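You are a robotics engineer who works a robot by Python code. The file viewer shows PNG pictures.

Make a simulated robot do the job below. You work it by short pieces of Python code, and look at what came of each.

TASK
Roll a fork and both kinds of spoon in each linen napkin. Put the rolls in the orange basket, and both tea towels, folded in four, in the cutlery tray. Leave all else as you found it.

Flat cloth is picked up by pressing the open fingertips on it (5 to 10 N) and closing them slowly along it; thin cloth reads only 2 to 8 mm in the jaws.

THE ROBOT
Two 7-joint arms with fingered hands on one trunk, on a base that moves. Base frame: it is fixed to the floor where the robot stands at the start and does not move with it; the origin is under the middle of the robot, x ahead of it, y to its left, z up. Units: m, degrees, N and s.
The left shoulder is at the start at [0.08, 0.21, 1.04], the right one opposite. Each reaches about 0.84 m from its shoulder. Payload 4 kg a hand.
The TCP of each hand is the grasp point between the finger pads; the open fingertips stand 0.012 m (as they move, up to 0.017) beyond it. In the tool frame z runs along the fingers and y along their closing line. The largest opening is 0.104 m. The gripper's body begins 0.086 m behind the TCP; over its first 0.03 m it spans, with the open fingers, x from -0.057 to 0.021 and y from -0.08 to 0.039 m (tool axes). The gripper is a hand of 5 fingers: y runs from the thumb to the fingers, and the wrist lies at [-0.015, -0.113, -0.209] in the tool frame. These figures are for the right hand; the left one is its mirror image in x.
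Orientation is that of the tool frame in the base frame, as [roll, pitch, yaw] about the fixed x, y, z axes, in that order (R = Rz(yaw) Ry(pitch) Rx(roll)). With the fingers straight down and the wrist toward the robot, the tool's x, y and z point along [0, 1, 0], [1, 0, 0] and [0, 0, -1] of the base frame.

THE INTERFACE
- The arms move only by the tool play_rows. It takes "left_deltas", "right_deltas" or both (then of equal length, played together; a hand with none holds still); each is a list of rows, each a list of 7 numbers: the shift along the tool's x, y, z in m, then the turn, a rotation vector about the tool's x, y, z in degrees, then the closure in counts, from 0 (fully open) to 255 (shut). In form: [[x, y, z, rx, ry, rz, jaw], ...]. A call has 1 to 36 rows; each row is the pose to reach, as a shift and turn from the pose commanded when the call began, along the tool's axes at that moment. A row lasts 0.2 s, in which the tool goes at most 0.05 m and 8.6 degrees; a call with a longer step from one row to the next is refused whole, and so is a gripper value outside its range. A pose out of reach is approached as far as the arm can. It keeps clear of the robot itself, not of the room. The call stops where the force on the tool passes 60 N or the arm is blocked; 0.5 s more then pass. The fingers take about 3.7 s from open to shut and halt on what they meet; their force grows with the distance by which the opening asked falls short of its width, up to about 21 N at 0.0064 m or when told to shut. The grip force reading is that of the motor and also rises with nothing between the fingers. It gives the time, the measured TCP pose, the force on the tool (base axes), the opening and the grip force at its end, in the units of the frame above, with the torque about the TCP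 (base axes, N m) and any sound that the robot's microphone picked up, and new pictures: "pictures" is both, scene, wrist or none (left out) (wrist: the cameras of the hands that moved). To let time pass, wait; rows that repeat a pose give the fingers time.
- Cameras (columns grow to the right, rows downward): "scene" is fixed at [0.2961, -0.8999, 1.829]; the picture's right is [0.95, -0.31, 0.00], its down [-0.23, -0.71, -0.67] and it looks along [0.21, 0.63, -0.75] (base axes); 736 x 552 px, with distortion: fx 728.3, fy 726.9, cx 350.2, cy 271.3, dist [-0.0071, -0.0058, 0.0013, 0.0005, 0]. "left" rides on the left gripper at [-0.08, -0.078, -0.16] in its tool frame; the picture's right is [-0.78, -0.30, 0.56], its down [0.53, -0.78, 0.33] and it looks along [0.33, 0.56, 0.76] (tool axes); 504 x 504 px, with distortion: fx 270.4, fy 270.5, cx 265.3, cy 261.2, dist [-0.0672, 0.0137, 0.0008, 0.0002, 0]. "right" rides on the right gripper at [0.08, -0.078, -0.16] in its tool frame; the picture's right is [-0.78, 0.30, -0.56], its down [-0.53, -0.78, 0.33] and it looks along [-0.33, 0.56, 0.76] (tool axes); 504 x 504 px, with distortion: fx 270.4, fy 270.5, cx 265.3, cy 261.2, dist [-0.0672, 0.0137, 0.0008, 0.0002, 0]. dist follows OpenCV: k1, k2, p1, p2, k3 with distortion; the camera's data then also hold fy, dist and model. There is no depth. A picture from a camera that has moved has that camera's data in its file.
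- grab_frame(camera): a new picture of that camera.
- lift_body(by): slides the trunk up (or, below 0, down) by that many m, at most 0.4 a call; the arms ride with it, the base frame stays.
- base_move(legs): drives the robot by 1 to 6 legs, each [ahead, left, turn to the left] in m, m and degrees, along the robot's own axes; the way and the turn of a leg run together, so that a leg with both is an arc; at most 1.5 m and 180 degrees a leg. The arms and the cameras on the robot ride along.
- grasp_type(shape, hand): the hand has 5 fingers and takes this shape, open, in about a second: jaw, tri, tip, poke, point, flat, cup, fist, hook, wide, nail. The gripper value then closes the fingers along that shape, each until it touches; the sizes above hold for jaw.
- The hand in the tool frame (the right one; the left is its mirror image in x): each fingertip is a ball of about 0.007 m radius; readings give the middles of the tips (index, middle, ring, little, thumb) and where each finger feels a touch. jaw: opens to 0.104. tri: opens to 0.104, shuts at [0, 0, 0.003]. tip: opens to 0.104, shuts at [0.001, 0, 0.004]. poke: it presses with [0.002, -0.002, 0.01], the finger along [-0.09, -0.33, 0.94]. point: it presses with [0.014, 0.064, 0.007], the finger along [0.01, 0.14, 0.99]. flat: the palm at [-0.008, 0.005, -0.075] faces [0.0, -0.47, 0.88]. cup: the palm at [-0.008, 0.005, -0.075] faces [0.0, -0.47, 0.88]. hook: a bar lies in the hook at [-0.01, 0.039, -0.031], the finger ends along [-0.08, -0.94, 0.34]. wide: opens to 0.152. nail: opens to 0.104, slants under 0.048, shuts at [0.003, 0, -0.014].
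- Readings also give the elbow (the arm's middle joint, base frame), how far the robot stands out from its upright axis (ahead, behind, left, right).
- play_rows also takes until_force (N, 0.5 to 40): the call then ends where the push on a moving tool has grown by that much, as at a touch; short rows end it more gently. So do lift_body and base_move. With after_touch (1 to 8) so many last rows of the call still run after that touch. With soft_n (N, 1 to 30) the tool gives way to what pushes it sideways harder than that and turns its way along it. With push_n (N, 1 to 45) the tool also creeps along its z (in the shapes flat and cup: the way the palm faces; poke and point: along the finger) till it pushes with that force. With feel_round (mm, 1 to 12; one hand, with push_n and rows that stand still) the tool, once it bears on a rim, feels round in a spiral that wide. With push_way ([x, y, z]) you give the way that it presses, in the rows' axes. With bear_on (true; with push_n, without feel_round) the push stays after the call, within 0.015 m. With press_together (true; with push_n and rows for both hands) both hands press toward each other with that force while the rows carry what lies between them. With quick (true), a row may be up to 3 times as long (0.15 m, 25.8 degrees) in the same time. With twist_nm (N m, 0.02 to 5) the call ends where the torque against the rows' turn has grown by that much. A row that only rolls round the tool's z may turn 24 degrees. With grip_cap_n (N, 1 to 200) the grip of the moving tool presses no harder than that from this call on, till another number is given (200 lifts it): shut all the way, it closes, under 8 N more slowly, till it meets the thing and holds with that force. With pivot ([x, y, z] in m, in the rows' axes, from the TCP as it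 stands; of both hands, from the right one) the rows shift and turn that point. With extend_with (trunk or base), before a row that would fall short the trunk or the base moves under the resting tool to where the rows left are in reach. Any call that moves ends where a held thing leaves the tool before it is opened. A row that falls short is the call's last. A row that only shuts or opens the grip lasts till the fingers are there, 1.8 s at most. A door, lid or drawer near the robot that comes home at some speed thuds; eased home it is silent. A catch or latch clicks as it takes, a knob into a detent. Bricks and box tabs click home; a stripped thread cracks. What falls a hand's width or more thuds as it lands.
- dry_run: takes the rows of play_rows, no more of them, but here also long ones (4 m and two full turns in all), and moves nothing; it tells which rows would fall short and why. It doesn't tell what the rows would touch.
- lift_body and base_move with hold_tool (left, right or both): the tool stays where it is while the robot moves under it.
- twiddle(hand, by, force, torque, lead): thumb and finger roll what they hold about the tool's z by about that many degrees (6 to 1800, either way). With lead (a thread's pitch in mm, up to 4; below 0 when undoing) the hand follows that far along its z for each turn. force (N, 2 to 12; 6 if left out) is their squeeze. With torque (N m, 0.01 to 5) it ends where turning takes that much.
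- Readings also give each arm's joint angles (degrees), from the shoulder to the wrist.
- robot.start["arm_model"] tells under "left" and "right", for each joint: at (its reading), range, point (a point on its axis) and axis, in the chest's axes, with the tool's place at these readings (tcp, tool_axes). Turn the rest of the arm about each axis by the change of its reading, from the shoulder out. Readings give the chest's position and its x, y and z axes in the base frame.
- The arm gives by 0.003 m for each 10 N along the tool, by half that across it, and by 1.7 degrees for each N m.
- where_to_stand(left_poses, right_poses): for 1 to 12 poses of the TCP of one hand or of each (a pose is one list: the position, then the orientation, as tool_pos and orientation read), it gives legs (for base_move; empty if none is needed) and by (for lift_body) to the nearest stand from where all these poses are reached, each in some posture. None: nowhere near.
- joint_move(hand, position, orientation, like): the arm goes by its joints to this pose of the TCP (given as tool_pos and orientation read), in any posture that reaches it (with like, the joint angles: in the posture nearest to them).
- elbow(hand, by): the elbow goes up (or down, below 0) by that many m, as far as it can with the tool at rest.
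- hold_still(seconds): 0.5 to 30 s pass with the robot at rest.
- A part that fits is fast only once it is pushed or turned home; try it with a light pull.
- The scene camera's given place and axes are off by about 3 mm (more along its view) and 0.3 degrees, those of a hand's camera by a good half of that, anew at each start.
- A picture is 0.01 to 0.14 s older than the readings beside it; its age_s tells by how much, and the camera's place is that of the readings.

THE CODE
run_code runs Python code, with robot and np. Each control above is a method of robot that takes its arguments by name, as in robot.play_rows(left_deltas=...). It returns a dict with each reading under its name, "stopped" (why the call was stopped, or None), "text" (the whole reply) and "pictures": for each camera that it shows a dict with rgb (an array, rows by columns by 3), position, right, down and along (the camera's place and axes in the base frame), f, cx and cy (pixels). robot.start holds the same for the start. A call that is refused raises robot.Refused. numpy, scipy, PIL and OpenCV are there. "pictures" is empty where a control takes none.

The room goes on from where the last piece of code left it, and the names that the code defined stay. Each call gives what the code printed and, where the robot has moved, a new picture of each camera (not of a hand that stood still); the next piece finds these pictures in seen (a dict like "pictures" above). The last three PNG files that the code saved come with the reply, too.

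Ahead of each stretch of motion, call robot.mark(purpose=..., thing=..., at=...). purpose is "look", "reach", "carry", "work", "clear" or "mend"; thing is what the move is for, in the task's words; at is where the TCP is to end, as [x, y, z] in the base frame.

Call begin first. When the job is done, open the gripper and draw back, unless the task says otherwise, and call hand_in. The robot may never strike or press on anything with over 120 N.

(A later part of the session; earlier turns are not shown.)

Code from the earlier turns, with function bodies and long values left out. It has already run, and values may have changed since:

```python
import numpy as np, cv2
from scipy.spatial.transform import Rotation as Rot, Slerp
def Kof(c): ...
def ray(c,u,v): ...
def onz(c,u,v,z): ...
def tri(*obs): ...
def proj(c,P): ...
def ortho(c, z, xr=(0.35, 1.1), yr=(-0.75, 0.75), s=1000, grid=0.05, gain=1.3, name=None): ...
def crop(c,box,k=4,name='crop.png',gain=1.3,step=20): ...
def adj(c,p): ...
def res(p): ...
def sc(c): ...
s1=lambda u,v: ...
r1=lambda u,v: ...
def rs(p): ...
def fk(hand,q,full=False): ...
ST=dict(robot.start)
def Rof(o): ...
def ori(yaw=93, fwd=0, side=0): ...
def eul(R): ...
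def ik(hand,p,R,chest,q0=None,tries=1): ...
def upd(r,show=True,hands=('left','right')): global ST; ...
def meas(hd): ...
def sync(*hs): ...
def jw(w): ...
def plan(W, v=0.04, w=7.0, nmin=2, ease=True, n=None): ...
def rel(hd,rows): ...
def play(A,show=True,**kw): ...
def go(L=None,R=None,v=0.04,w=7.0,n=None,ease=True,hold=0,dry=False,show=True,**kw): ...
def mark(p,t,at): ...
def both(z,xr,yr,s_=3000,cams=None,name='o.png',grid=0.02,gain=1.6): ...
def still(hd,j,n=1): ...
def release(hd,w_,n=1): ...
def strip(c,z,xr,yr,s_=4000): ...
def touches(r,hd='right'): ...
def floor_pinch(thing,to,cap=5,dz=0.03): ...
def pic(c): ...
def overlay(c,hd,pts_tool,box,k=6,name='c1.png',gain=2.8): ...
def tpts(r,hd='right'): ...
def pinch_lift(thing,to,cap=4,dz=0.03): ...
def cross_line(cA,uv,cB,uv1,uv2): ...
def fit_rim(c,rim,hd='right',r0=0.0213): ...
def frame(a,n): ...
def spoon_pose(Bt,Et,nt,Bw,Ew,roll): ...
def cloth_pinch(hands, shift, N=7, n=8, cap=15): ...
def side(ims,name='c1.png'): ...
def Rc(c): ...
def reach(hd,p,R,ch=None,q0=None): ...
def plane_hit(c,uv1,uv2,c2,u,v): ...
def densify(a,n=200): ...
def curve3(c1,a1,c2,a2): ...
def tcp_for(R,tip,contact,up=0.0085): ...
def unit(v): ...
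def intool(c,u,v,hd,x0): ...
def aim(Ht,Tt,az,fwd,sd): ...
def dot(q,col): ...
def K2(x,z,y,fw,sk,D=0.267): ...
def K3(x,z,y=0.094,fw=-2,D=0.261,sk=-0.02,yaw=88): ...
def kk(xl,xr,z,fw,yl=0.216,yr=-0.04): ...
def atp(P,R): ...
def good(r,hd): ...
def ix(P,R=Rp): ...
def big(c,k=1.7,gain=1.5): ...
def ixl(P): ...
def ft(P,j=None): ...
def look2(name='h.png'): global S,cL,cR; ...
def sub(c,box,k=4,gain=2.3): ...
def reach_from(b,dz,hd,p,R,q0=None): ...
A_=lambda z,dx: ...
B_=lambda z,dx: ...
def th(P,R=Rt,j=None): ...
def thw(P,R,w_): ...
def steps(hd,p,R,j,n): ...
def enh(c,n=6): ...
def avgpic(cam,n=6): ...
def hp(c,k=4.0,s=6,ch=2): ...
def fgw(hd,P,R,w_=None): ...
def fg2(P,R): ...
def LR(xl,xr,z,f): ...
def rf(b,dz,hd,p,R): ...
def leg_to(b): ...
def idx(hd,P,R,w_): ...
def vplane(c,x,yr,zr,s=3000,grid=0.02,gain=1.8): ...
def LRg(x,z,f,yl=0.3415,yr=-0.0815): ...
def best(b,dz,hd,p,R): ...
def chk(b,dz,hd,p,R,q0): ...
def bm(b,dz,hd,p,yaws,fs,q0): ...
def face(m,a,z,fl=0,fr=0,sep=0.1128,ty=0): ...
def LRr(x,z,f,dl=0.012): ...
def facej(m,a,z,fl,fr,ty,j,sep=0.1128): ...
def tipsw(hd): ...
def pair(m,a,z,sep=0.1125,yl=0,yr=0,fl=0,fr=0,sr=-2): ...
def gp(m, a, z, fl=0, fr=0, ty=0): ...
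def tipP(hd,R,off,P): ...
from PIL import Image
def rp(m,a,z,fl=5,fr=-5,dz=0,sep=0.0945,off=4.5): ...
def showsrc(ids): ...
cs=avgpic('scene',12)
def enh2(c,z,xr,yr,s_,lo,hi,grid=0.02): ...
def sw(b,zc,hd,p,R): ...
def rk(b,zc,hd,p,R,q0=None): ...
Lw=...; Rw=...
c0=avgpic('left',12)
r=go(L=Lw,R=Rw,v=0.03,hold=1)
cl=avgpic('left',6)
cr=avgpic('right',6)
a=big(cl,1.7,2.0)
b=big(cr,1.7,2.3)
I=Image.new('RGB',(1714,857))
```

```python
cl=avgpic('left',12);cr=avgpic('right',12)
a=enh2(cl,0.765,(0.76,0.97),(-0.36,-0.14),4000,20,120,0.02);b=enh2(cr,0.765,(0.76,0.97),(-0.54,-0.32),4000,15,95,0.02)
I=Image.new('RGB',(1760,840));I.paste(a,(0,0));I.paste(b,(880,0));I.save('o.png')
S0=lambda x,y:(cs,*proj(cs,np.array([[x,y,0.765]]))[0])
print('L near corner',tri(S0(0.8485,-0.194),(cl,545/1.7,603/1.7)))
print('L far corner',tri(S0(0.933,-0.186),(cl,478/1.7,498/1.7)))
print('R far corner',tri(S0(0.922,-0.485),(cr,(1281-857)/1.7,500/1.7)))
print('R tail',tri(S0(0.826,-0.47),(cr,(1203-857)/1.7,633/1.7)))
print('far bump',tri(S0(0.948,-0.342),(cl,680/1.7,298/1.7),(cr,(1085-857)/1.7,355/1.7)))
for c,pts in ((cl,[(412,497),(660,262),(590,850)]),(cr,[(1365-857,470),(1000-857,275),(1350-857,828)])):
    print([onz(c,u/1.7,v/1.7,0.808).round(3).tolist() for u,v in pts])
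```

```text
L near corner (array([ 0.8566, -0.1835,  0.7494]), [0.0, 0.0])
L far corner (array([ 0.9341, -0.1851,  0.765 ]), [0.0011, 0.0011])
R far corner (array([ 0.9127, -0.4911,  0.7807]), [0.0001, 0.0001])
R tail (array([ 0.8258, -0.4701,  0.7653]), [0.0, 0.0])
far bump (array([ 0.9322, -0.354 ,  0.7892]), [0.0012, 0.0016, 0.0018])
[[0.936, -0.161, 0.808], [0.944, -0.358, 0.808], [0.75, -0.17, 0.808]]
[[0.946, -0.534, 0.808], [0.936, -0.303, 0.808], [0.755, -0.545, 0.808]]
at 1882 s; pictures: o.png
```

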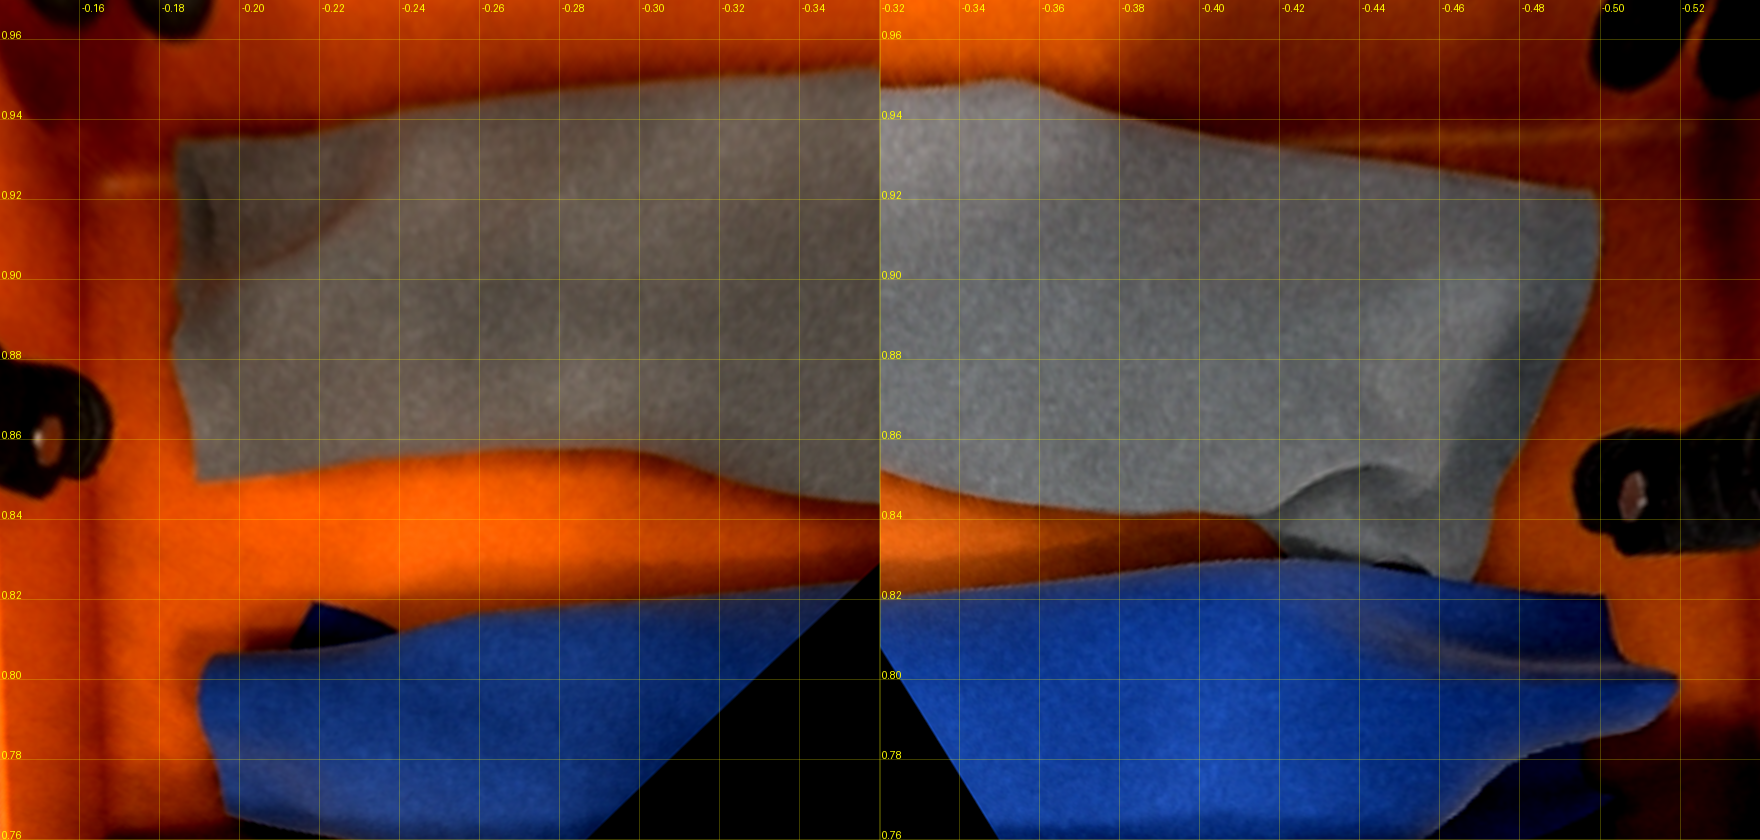

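```python
p,R=meas('right')
for nm,(u,v) in dict(pip=(1346,398),dip=(1312,432),pipout=(1352,382),knuck=(1440,365),thumbip=(1268,608)).items():
    o,d=ray(cr,(u-857)/1.7,v/1.7);o=R.inv().apply(o-p);d=R.inv().apply(d)
    print(nm,[(o+d*(x-o[0])/d[0]).round(3).tolist() for x in(0.009,0.017)])
print(ST['right_fingertips'])
```

```text
pip [[0.009, 0.057, -0.02], [0.017, 0.042, -0.036]]
dip [[0.009, 0.047, 0.002], [0.017, 0.033, -0.017]]
pipout [[0.009, 0.067, -0.021], [0.017, 0.051, -0.037]]
knuck [[0.009, 0.04, -0.078], [0.017, 0.026, -0.088]]
thumbip [[0.009, -0.04, -0.017], [0.017, -0.044, -0.033]]
[[0.0084, 0.0329, 0.0045], [-0.009, 0.0331, 0.0041], [-0.0252, -0.0072, -0.0552], [-0.0359, -0.0083, -0.0621], [0.0001, -0.0338, 0.0033]]
at 1882 s; pictures: none, as the robot has not moved
```

```python
RL=ori(85,2,7);RR=ori(86,2,0)
print(RL.apply([0,0,-1]))
pL=np.array([0.878,-0.2005,0.771]);pR=np.array([0.874,-0.4655,0.771])
Lw=[(pL+[-0.004,0,0.045],ori(84,4,6),jw(0.048)),(pL,RL,None)];Rw=[(pR+[-0.002,0,0.045],ori(86,4),jw(0.048)),(pR,RR,None)]
d=go(L=Lw+[(pL-[0,0,0.01],RL,None)],R=Rw+[(pR-[0,0,0.01],RR,None)],v=0.01,dry=True)
if 'every row is in reach' in d['text']:
    mark('mend','grey linen napkin roll',pL)
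    r=go(L=Lw,R=Rw,v=0.012,until_force=7)
    print(tipsw('left'),tipsw('right'))
    cl=avgpic('left',6);cr=avgpic('right',6)
    a=sub(cl,(180,170,460,450),3,2.4);b=sub(cr,(90,170,370,450),3,2.9)
    I=Image.new('RGB',(1680,840));I.paste(a,(0,0));I.paste(b,(840,0));I.save('o.png')
```

```text
[-0.04512916 -0.11838657  0.99194152]
12 rows; every row is in reach
left fingertips at the last pose, as now bent (base frame): [[0.911, -0.212, 0.757], [0.912, -0.194, 0.759], [0.871, -0.182, 0.818], [0.87, -0.172, 0.826], [0.845, -0.197, 0.756]]
right fingertips at the last pose, as now bent (base frame): [[0.908, -0.459, 0.758], [0.906, -0.477, 0.758], [0.863, -0.49, 0.816], [0.861, -0.501, 0.823], [0.84, -0.463, 0.757]]
t 1886.1 stopped: None
  left [0.8787, -0.201, 0.7698] [177.9, -7.2, 85.2] F [-2.9, 0.4, 2.1] w 0.0491 gf 0.0 q [-30.1, 78.5, -76.2, 16.1, 34.7, -70.1, 66.0] el [0.64, 0.077, 1.01]
  right [0.8745, -0.466, 0.7705] [178.1, -0.1, 85.8] F [-0.8, -0.2, -0.3] w 0.0495 gf 0.1 q [30.4, 75.3, -64.0, 22.8, 79.6, -51.0, -31.1] el [0.477, -0.344, 0.99]
  > left_touch: [-, [0.0096, 0.062, -0.0341], -, -, -]
  > left joints allow a turn about the tool's z of: [80.0, 0.0]
  > right joints allow a turn about the tool's z of: [80.0, -10.0]
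  > stops so far: 1, the hardest at 63 N
[[0.9096, -0.2122, 0.7664], [0.9105, -0.1949, 0.7682], [0.8462, -0.1983, 0.766]] [[0.9072, -0.4599, 0.7672], [0.9052, -0.477, 0.7674], [0.8423, -0.4639, 0.7673]]
at 1886 s; pictures: scene, right, left, o.png
```

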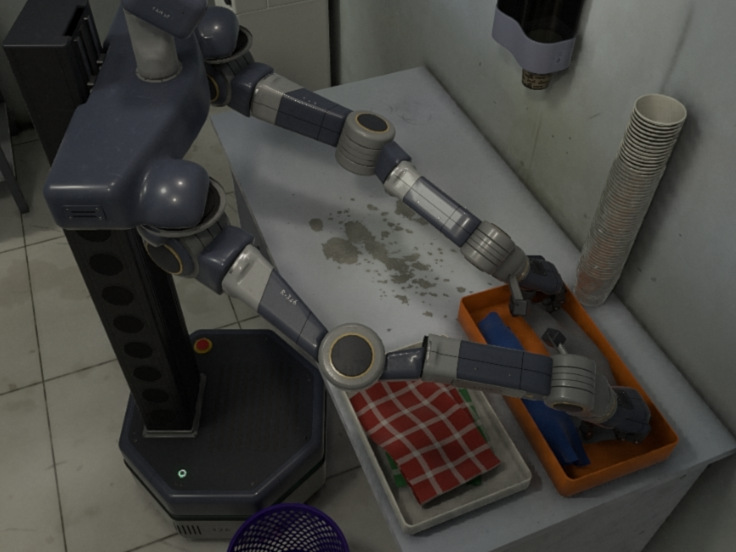

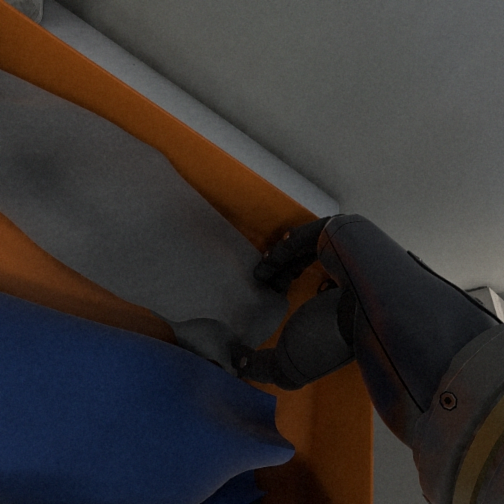

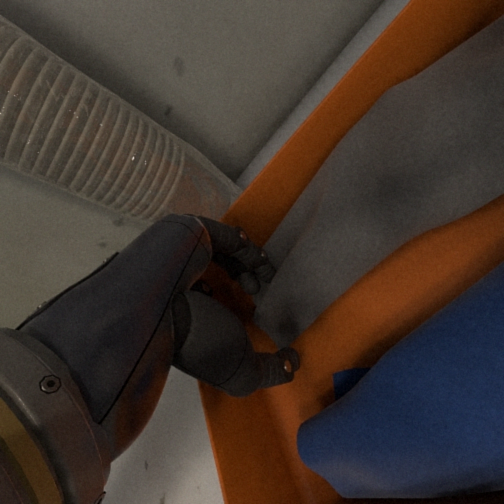

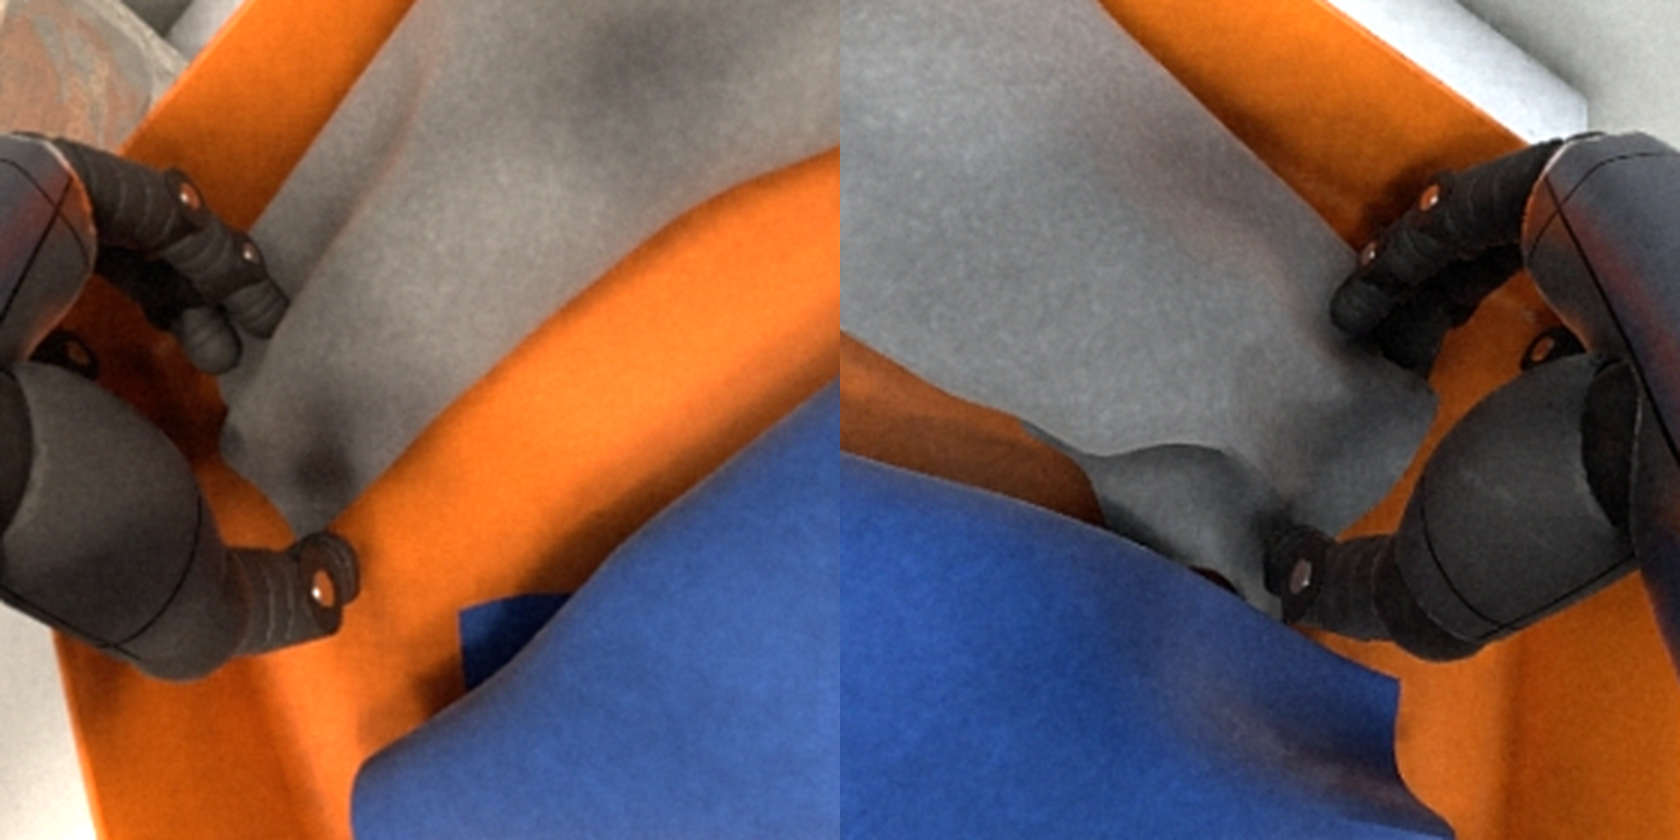

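```python
mark('mend','grey linen napkin roll',[0.876,-0.202,0.765])
r=go(L=[(np.array([0.8755,-0.202,0.7675]),RL,None)],R=[(np.array([0.874,-0.4645,0.7675]),RR,None)],v=0.004,show=False)
r=cloth_pinch(('left','right'),[0,0,0],N=7,n=12,cap=16)
print(good(r,'left'),good(r,'right'));print(tipsw('left'),tipsw('right'))
cl=avgpic('left',6);cr=avgpic('right',6)
a=sub(cl,(180,170,460,450),3,2.4);b=sub(cr,(90,170,370,450),3,2.9)
I=Image.new('RGB',(1680,840));I.paste(a,(0,0));I.paste(b,(840,0));I.save('o.png')
```

```text
t 1888.4 stopped: None
  left [0.8768, -0.2025, 0.7676] [177.6, -7.0, 85.2] F [-0.3, -0.7, 6.1] w 0.0495 gf 0.1 q [-30.8, 78.3, -76.2, 15.0, 34.4, -69.3, 66.4] el [0.637, 0.075, 1.008]
  right [0.8754, -0.465, 0.7678] [177.7, -0.1, 85.6] F [-1.1, 0.2, 7.0] w 0.0484 gf 0.0 q [29.9, 75.0, -63.5, 21.8, 79.8, -50.2, -31.9] el [0.479, -0.342, 0.988]
  > left_mean force: [-0.28, 0.24, 5.48]
  > left_touch: [-, -, -, -, [-0.0036, -0.0356, 0.0128]]
  > right_mean force: [-0.78, -0.09, 4.97]
  > left joints allow a turn about the tool's z of: [80.0, 0.0]
  > right joints allow a turn about the tool's z of: [80.0, -10.0]
  > stops so far: 1, the hardest at 63 N
t 1893.0 stopped: None
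  left [0.8764, -0.2024, 0.7669] [177.7, -6.9, 85.2] F [-1.0, -0.8, 6.9] w 0.0077 gf 16.3 q [-30.9, 78.2, -76.0, 14.8, 34.4, -69.2, 66.2] el [0.637, 0.075, 1.008]
  right [0.8763, -0.4642, 0.7678] [177.5, -0.1, 85.7] F [0.6, 0.9, 7.2] w 0.0123 gf 15.9 q [29.8, 74.9, -63.3, 21.9, 79.7, -50.1, -32.0] el [0.479, -0.342, 0.987]
  > left_mean force: [-0.48, -0.16, 6.91]
  > right_mean force: [0.49, 0.49, 6.77]
  > left joints allow a turn about the tool's z of: [80.0, 0.0]
  > right joints allow a turn about the tool's z of: [80.0, -10.0]
  > stops so far: 1, the hardest at 63 N
left [[-0.008, 0.0115, 0.0028], [0.0095, 0.0082, 0.0021], [0.0254, -0.0043, -0.065], [0.0367, -0.0063, -0.0695], [0.0005, -0.0039, 0.0004]]
right [[0.0082, 0.0109, 0.0036], [-0.0075, 0.011, 0.0022], [-0.0252, -0.0041, -0.0647], [-0.0365, -0.006, -0.0699], [0.0021, -0.0048, -0.0001]]
(0.0152, 0.0178) (0.0172, 0.0172)
[[0.8873, -0.211, 0.7636], [0.8855, -0.1935, 0.7663], [0.8726, -0.2015, 0.7664]] [[0.8879, -0.4568, 0.7647], [0.8868, -0.4725, 0.7661], [0.8717, -0.4617, 0.7677]]
at 1893 s; pictures: scene, right, left, o.png
```

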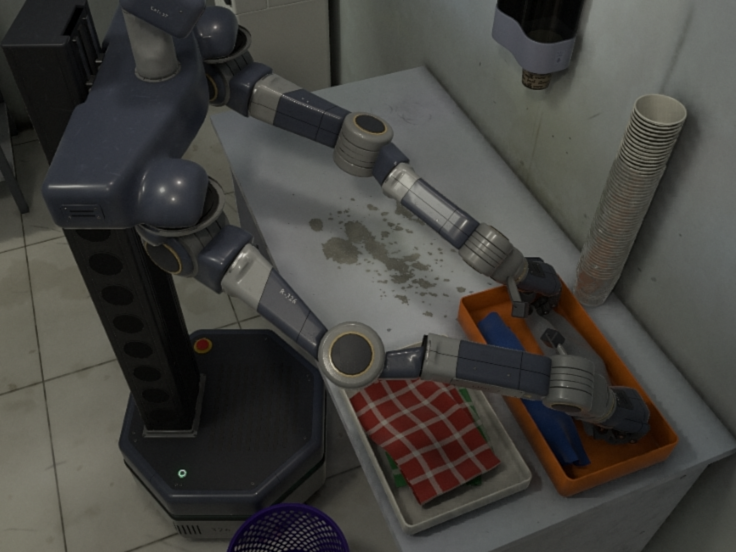

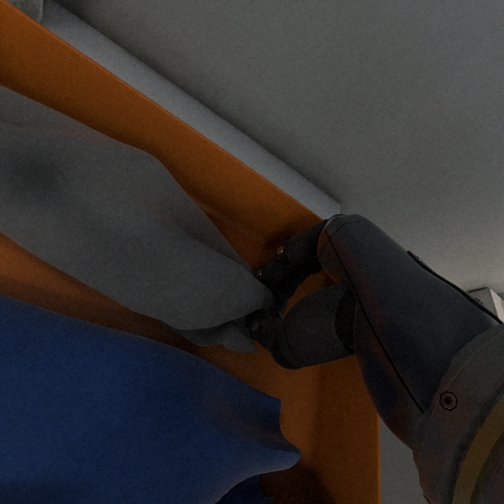

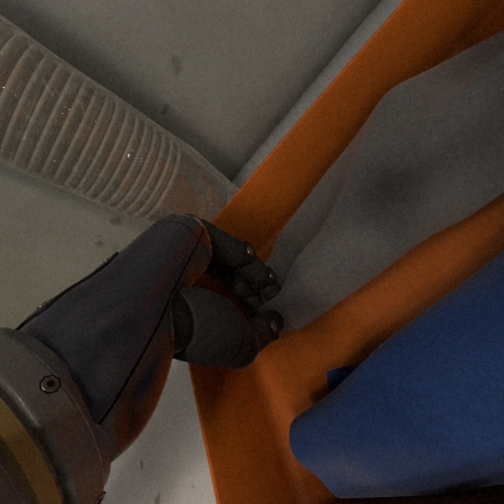

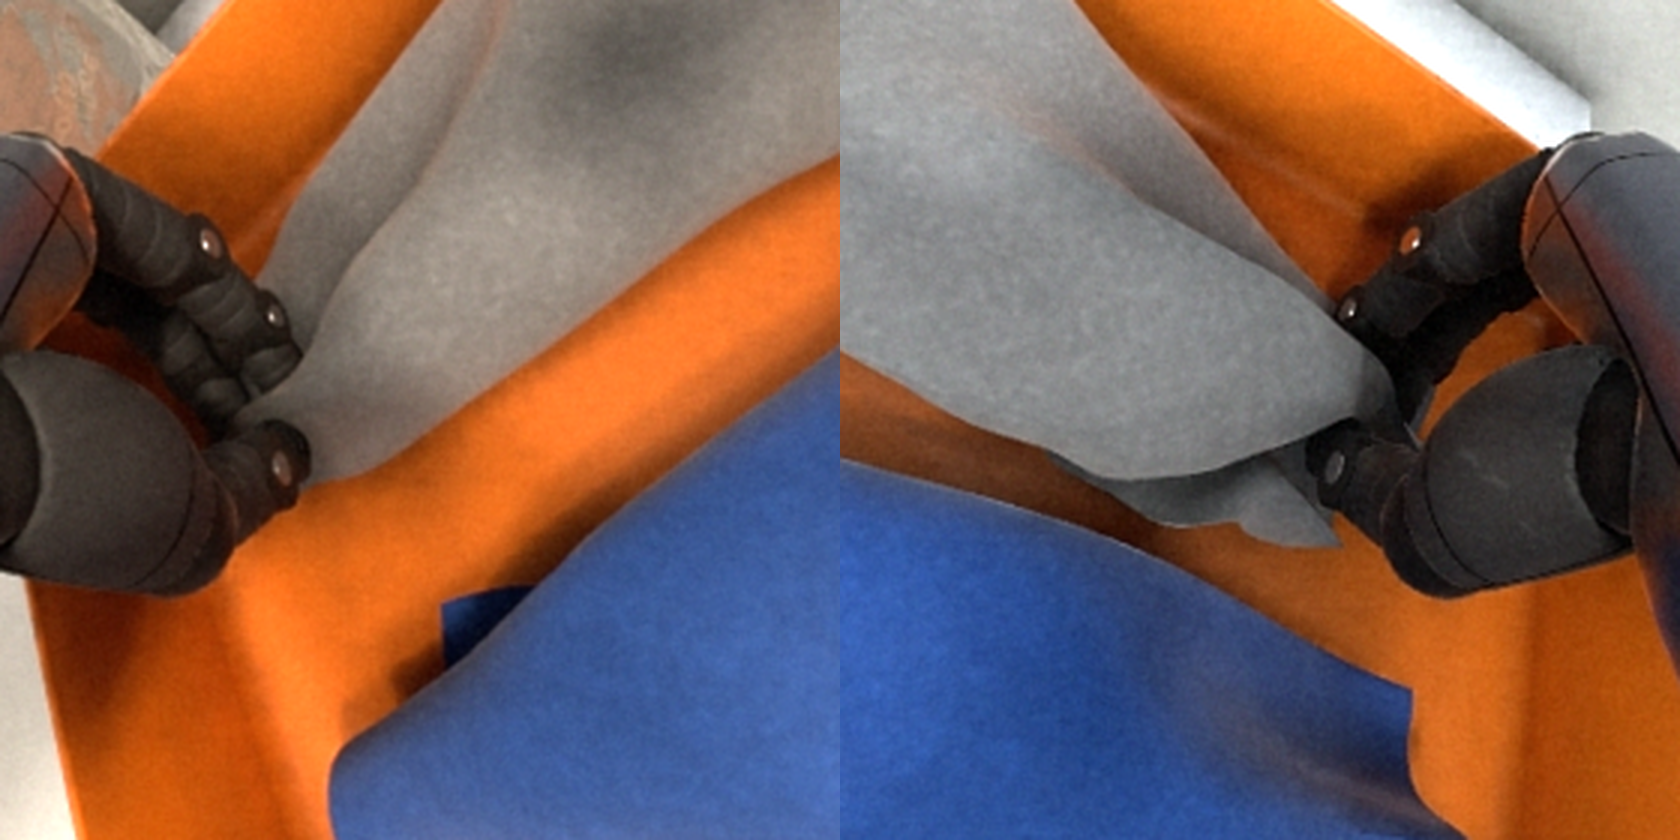

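```python
mark('mend','grey linen napkin roll',[0.874,-0.204,0.80])
sync()
r=go(L=[(np.array([0.8755,-0.203,0.778]),RL,None)],R=[(np.array([0.8755,-0.4638,0.778]),RR,None)],v=0.005,show=False)
r=go(L=[(np.array([0.874,-0.2045,0.802]),ori(85,4,6),None)],R=[(np.array([0.875,-0.4625,0.802]),ori(86,4),None)],v=0.006,hold=2)
print(good(r,'left'),good(r,'right'))
cl=avgpic('left',6);cr=avgpic('right',6);cs=avgpic('scene',4)
a=sub(cl,(200,80,504,420),3,2.4);b=sub(cr,(0,80,330,420),3,2.9)
I=Image.new('RGB',(1902,1020));I.paste(a,(0,0));I.paste(b,(912,0));I.save('o.png')
```

```text
t 1897.9 stopped: None
  left [0.8733, -0.204, 0.7989] [176.3, -6.2, 85.5] F [-0.2, 0.2, 0.1] w 0.0064 gf 16.1 q [-26.9, 79.8, -76.0, 24.4, 32.8, -74.8, 68.7] el [0.652, 0.088, 1.016]
  right [0.8737, -0.4627, 0.7952] [176.6, -0.1, 86.3] F [-1.3, 0.2, -2.1] w 0.007 gf 16.5 q [33.2, 75.8, -63.4, 29.0, 77.8, -52.6, -27.9] el [0.466, -0.353, 0.992]
  > left_mean force: [-0.35, 0.11, 0.03]
  > right_mean force: [-1.14, 0.23, -1.98]
  > left joints allow a turn about the tool's z of: [80.0, -10.0]
  > right joints allow a turn about the tool's z of: [80.0, -10.0]
  > stops so far: 1, the hardest at 63 N
(0.0143, 0.0153) (0.0182, 0.0182)
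at 1898 s; pictures: scene, right, left, o.png
```

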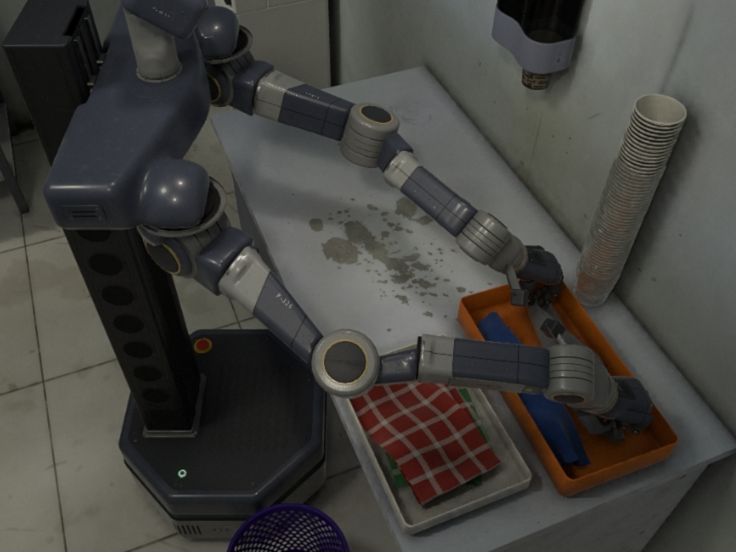

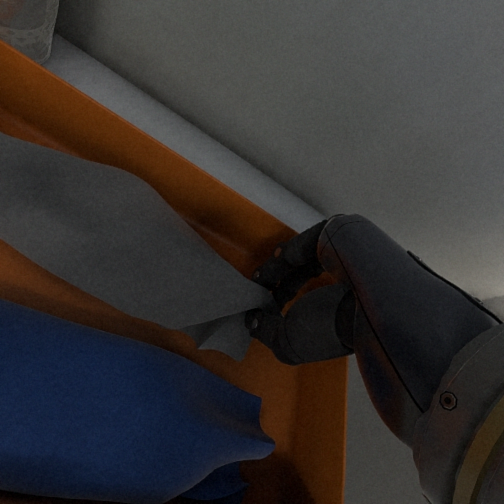

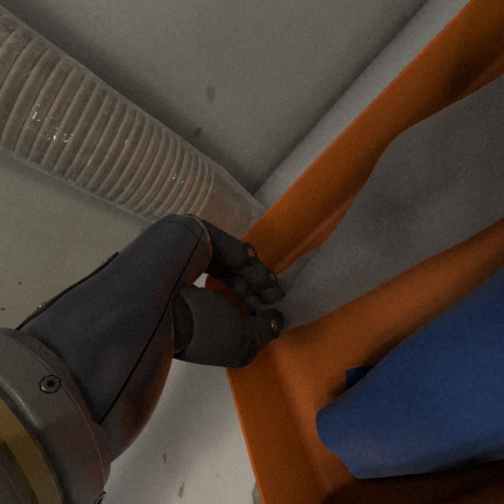

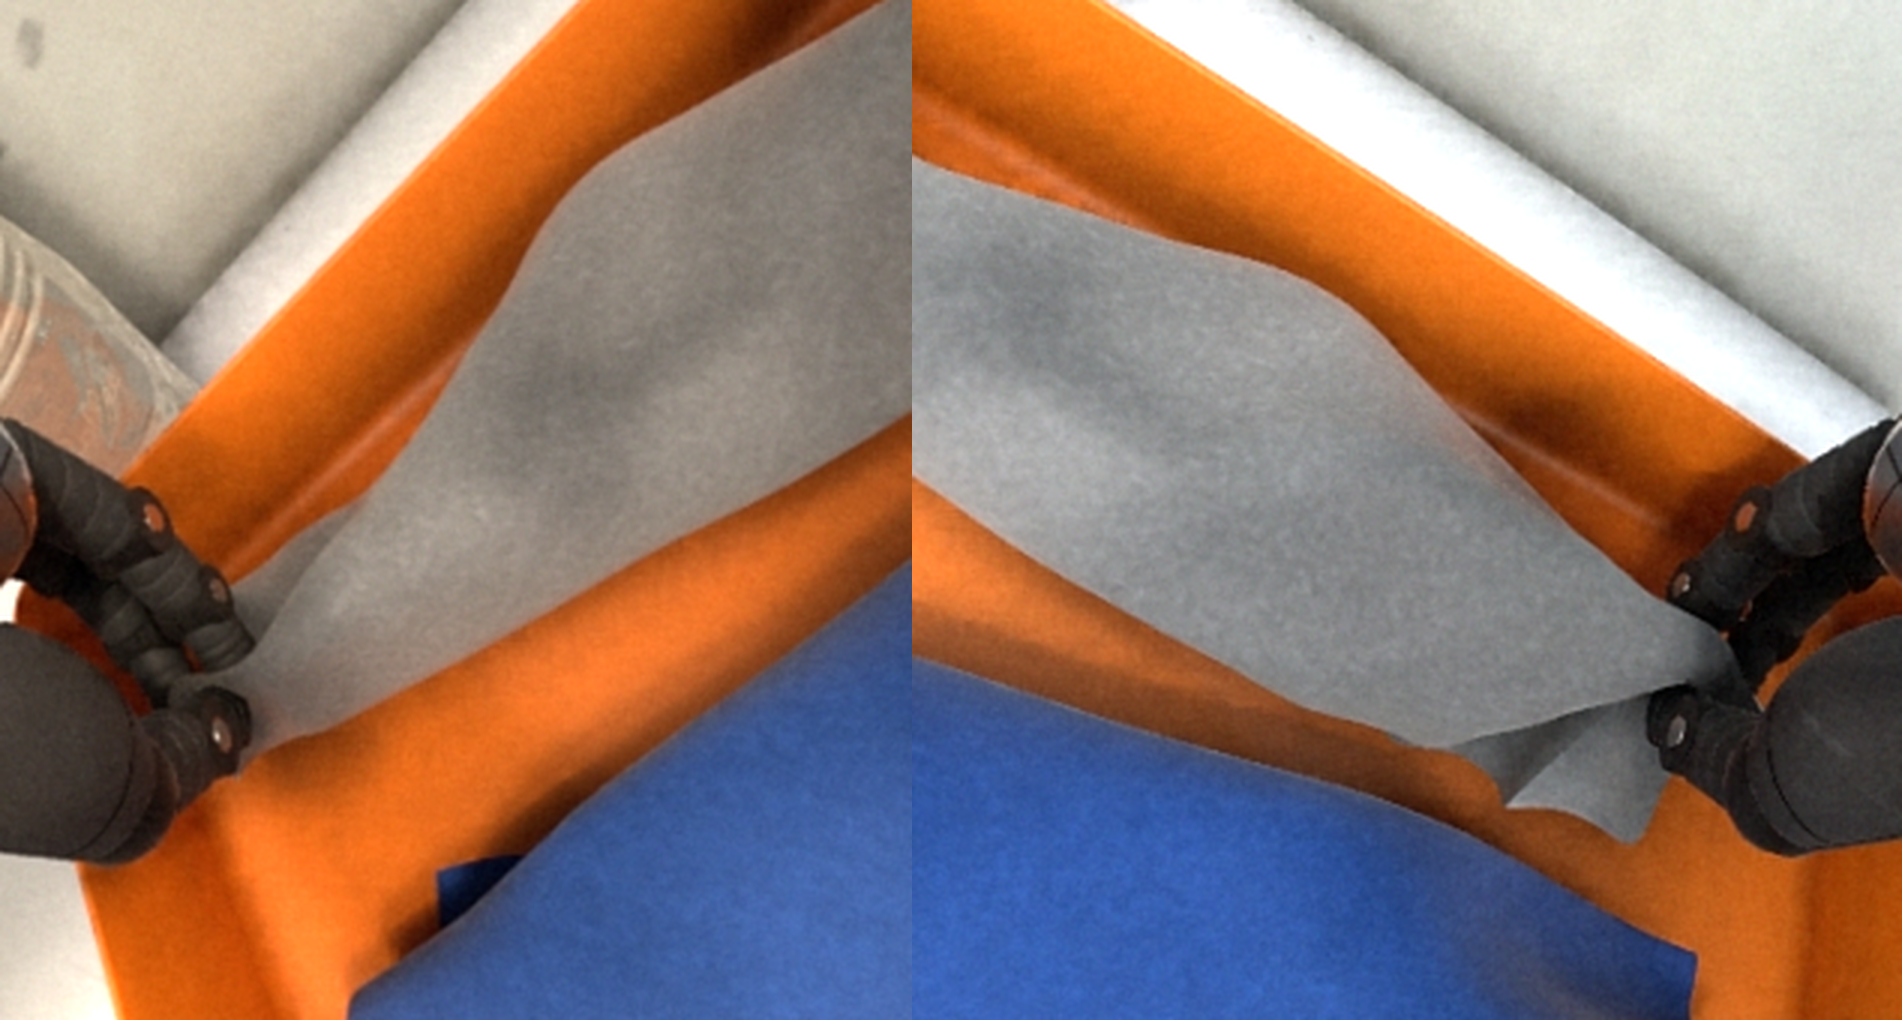

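```python
cl=avgpic('left',16);cs=avgpic('scene',12)
def sub2(c,box,k,lo,hi):
    a=np.clip((c['rgb'][box[1]:box[3],box[0]:box[2]].astype(float)-lo)*255/(hi-lo),0,255).astype(np.uint8)
    return Image.fromarray(a).resize((a.shape[1]*k,a.shape[0]*k),Image.LANCZOS)
a=sub2(cl,(230,230,350,350),8,15,100);b=sub2(cs,(505,270,605,390),8,15,110)
I=Image.new('RGB',(1760,960));I.paste(a,(0,0));I.paste(b,(960,0));I.save('o.png')
print(ST['left_fingertips'],ST['left_contact_force'],ST['right_contact_force'])
```

```text
[[-0.0078, 0.0087, 0.003], [0.0089, 0.0074, 0.0029], [0.0262, -0.005, -0.0652], [0.0367, -0.0063, -0.0695], [0.0005, -0.0039, 0.0004]] [-0.2, 0.2, 0.1] [-1.3, 0.2, -2.1]
at 1898 s; pictures: o.png
```

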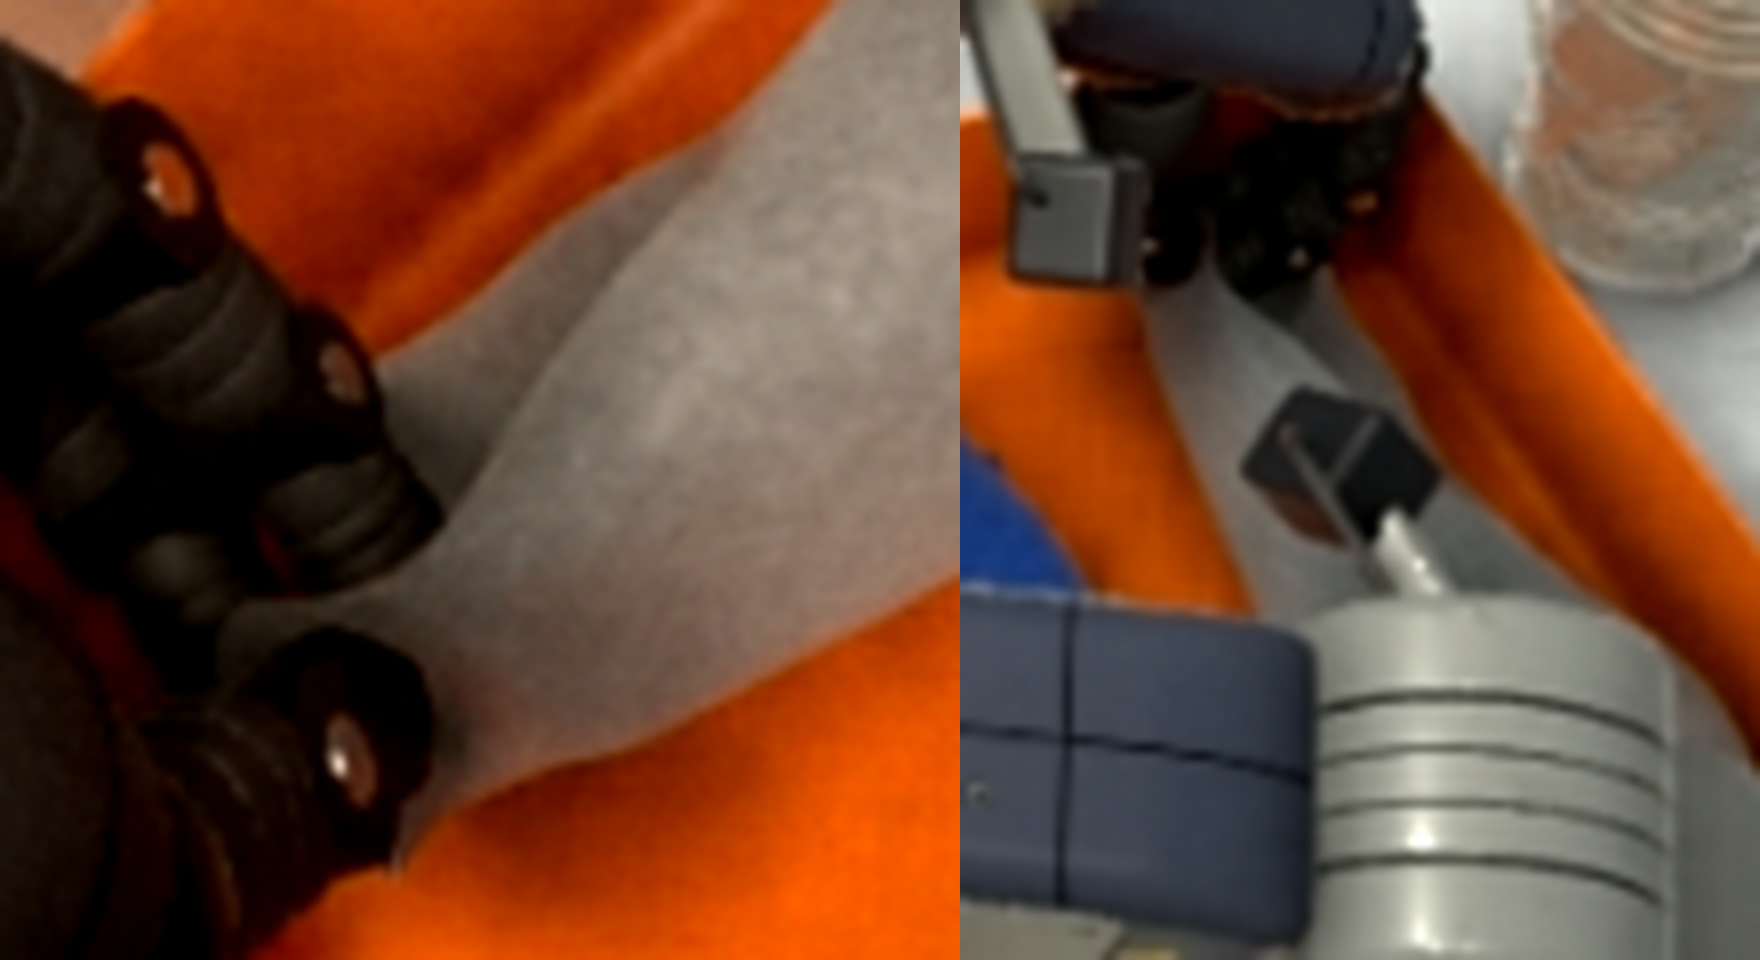

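```python
mark('mend','grey linen napkin roll',[0.872,-0.205,0.85])
r=go(L=[(np.array([0.872,-0.2055,0.850]),ori(85,8,4),None)],R=[(np.array([0.873,-0.4615,0.852]),ori(86,8),None)],v=0.008,hold=3)
print(good(r,'left'),good(r,'right'))
cl=avgpic('left',6);cr=avgpic('right',6);cs=avgpic('scene',6)
a=sub(cl,(200,80,504,420),3,2.4);b=sub(cr,(0,80,330,420),3,2.9)
I=Image.new('RGB',(1902,1020));I.paste(a,(0,0));I.paste(b,(912,0));I.save('o.png')
sub2(cs,(490,250,690,470),5,10,130).save('s.png')
```

```text
t 1900.7 stopped: None
  left [0.8714, -0.2049, 0.8469] [172.2, -4.1, 85.9] F [-0.4, -0.1, -0.7] w 0.0064 gf 16.2 q [-22.8, 82.1, -75.8, 35.0, 30.0, -80.1, 72.2] el [0.667, 0.103, 1.028]
  right [0.8711, -0.4623, 0.8451] [172.7, 0.2, 86.3] F [-1.2, 1.4, -2.4] w 0.0068 gf 16.2 q [38.1, 77.1, -62.2, 38.7, 75.8, -54.4, -23.0] el [0.447, -0.368, 0.998]
  > left_mean force: [-0.65, -0.06, -0.55]
  > right_mean force: [-1.32, 1.31, -2.37]
  > left joints allow a turn about the tool's z of: [100.0, -20.0]
  > right joints allow a turn about the tool's z of: [100.0, -20.0]
  > stops so far: 1, the hardest at 63 N
(0.0143, 0.0153) (0.0169, 0.0169)
at 1901 s; pictures: scene, right, left, o.png, s.png
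```

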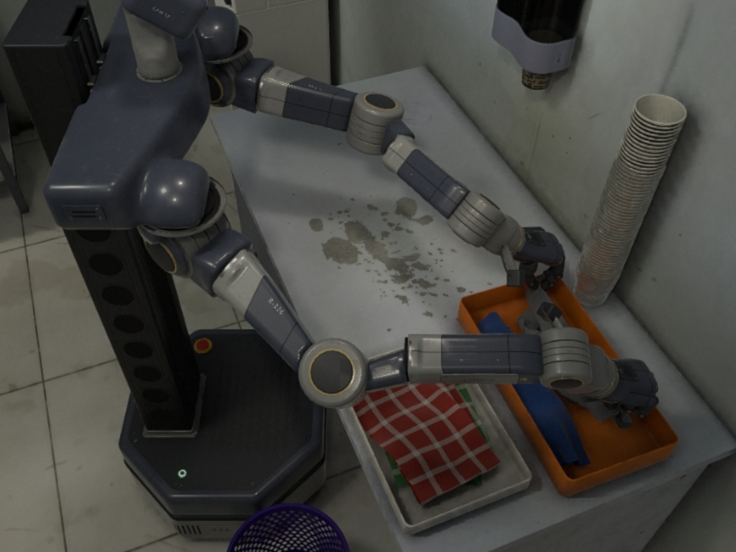

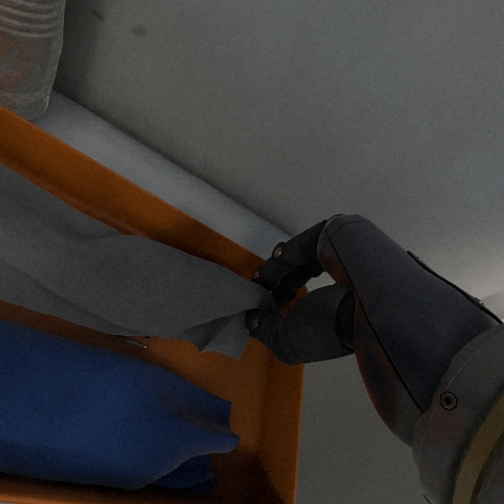

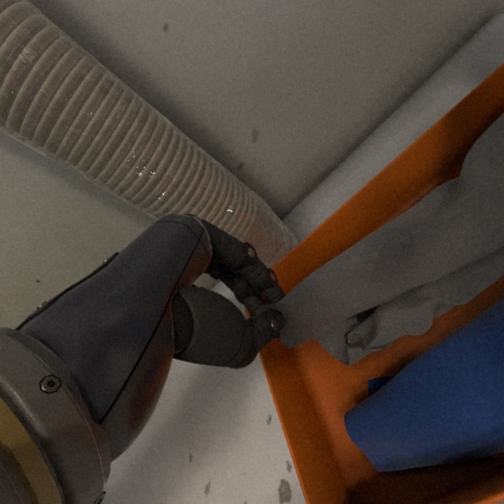

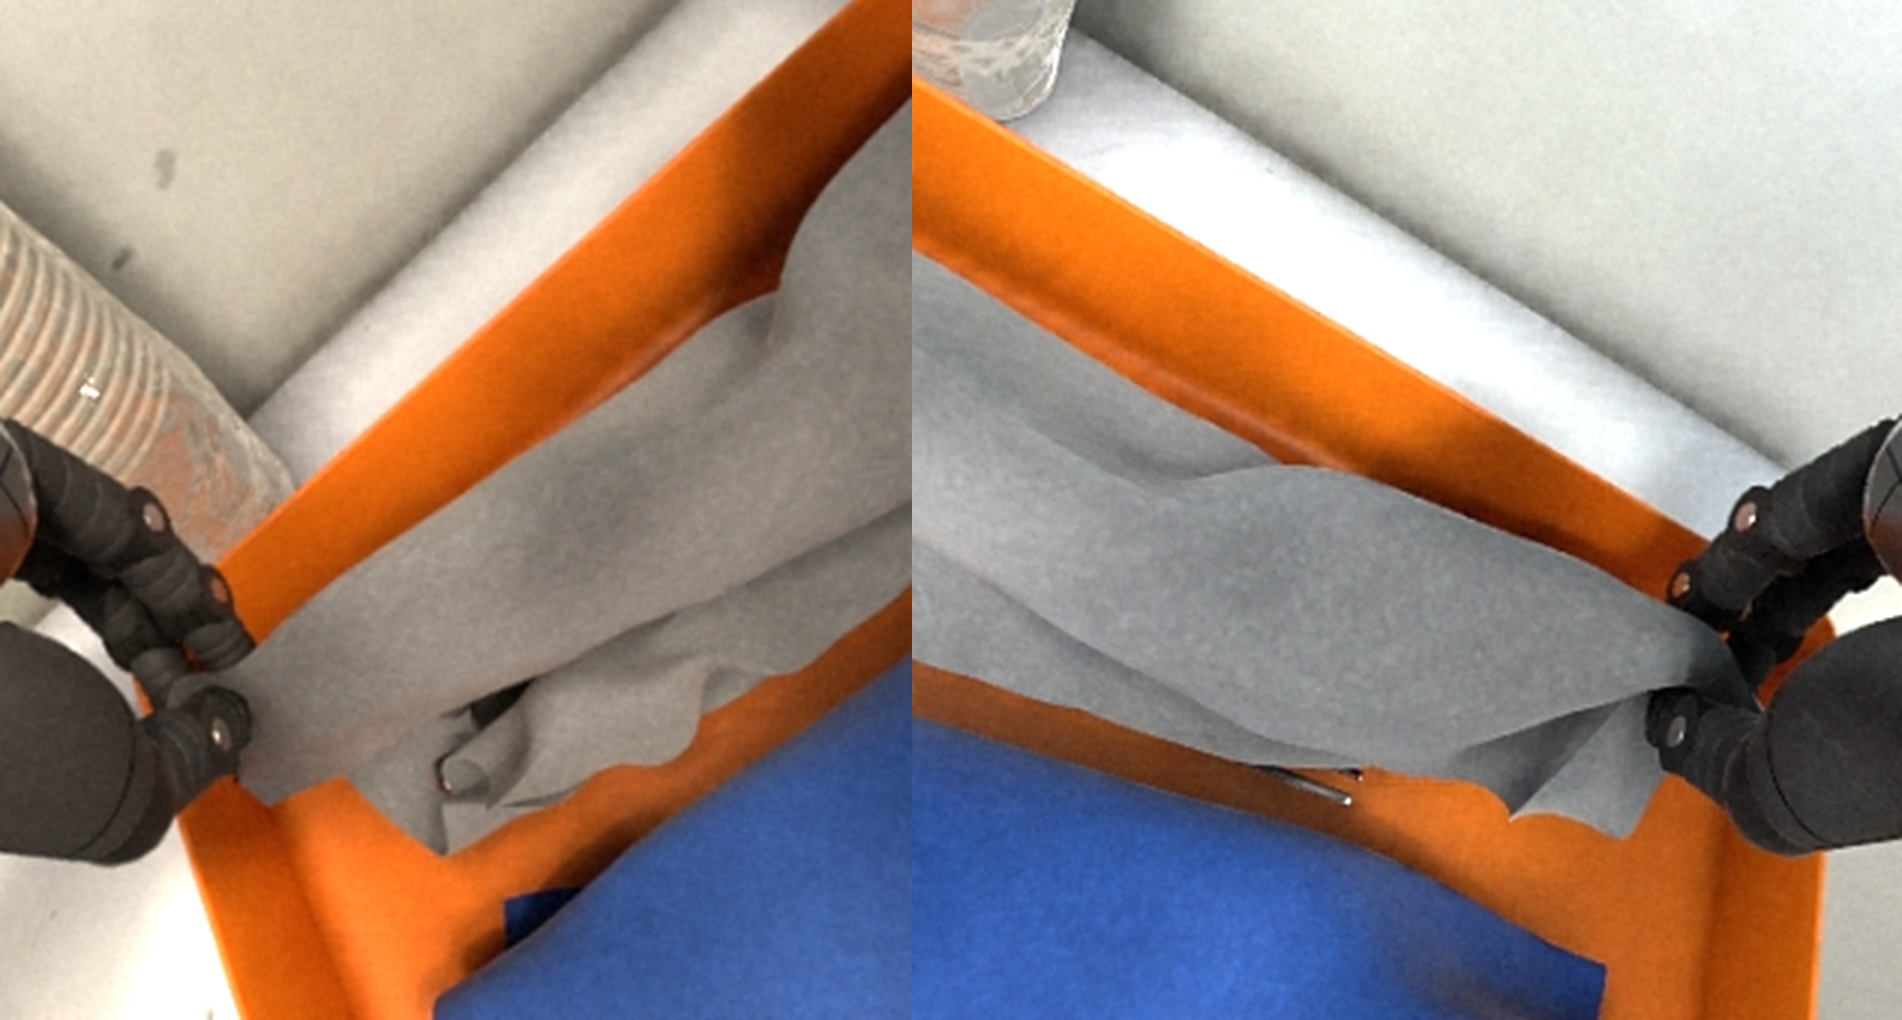

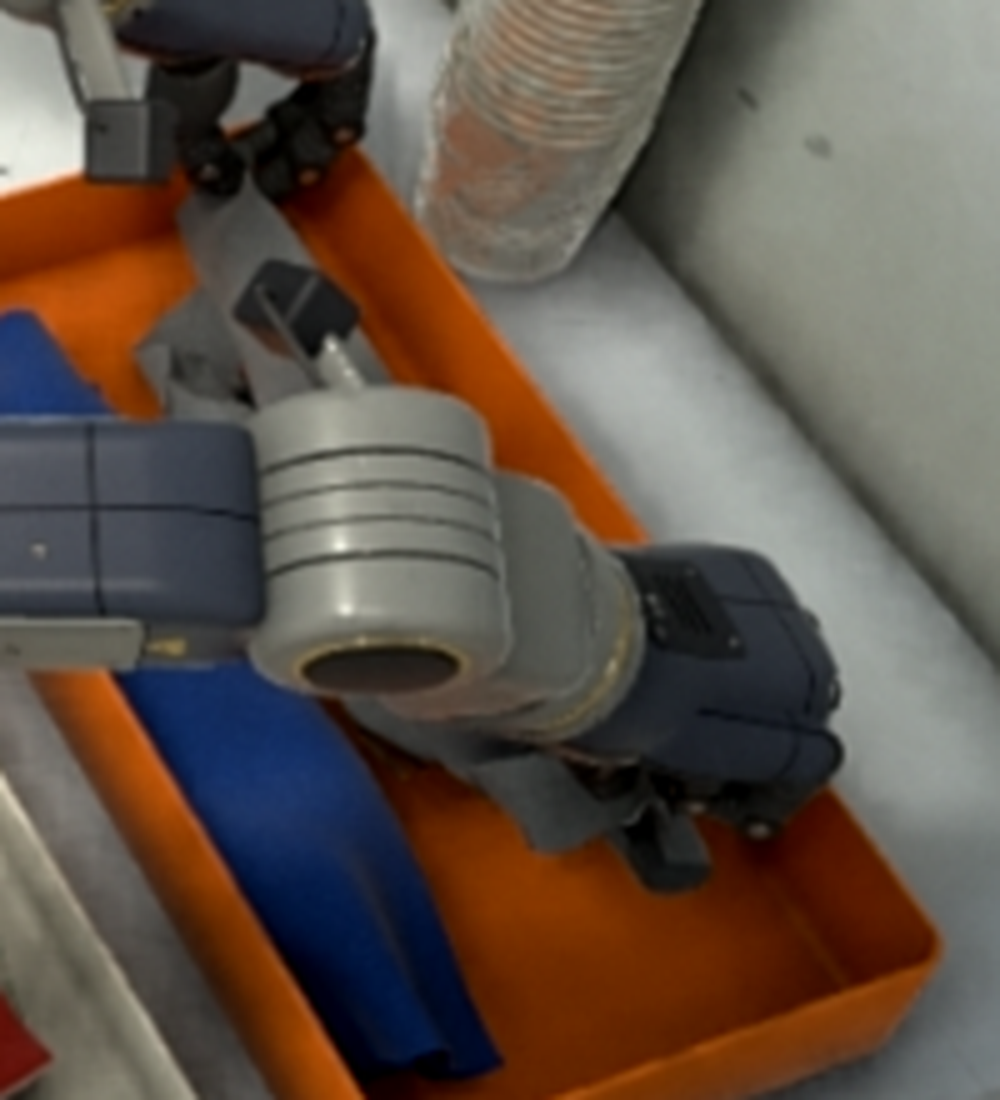

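```python
cl=avgpic('left',20);cr=avgpic('right',20);cs=avgpic('scene',16)
a=sub2(cl,(290,220,504,400),8,10,110);a.save('o.png')
b=sub2(cr,(0,240,280,400),6,5,85);b.save('s.png')
sub2(cs,(540,385,650,460),14,5,90).save('c.png')
```

```text
at 1901 s; pictures: o.png, s.png, c.png
```

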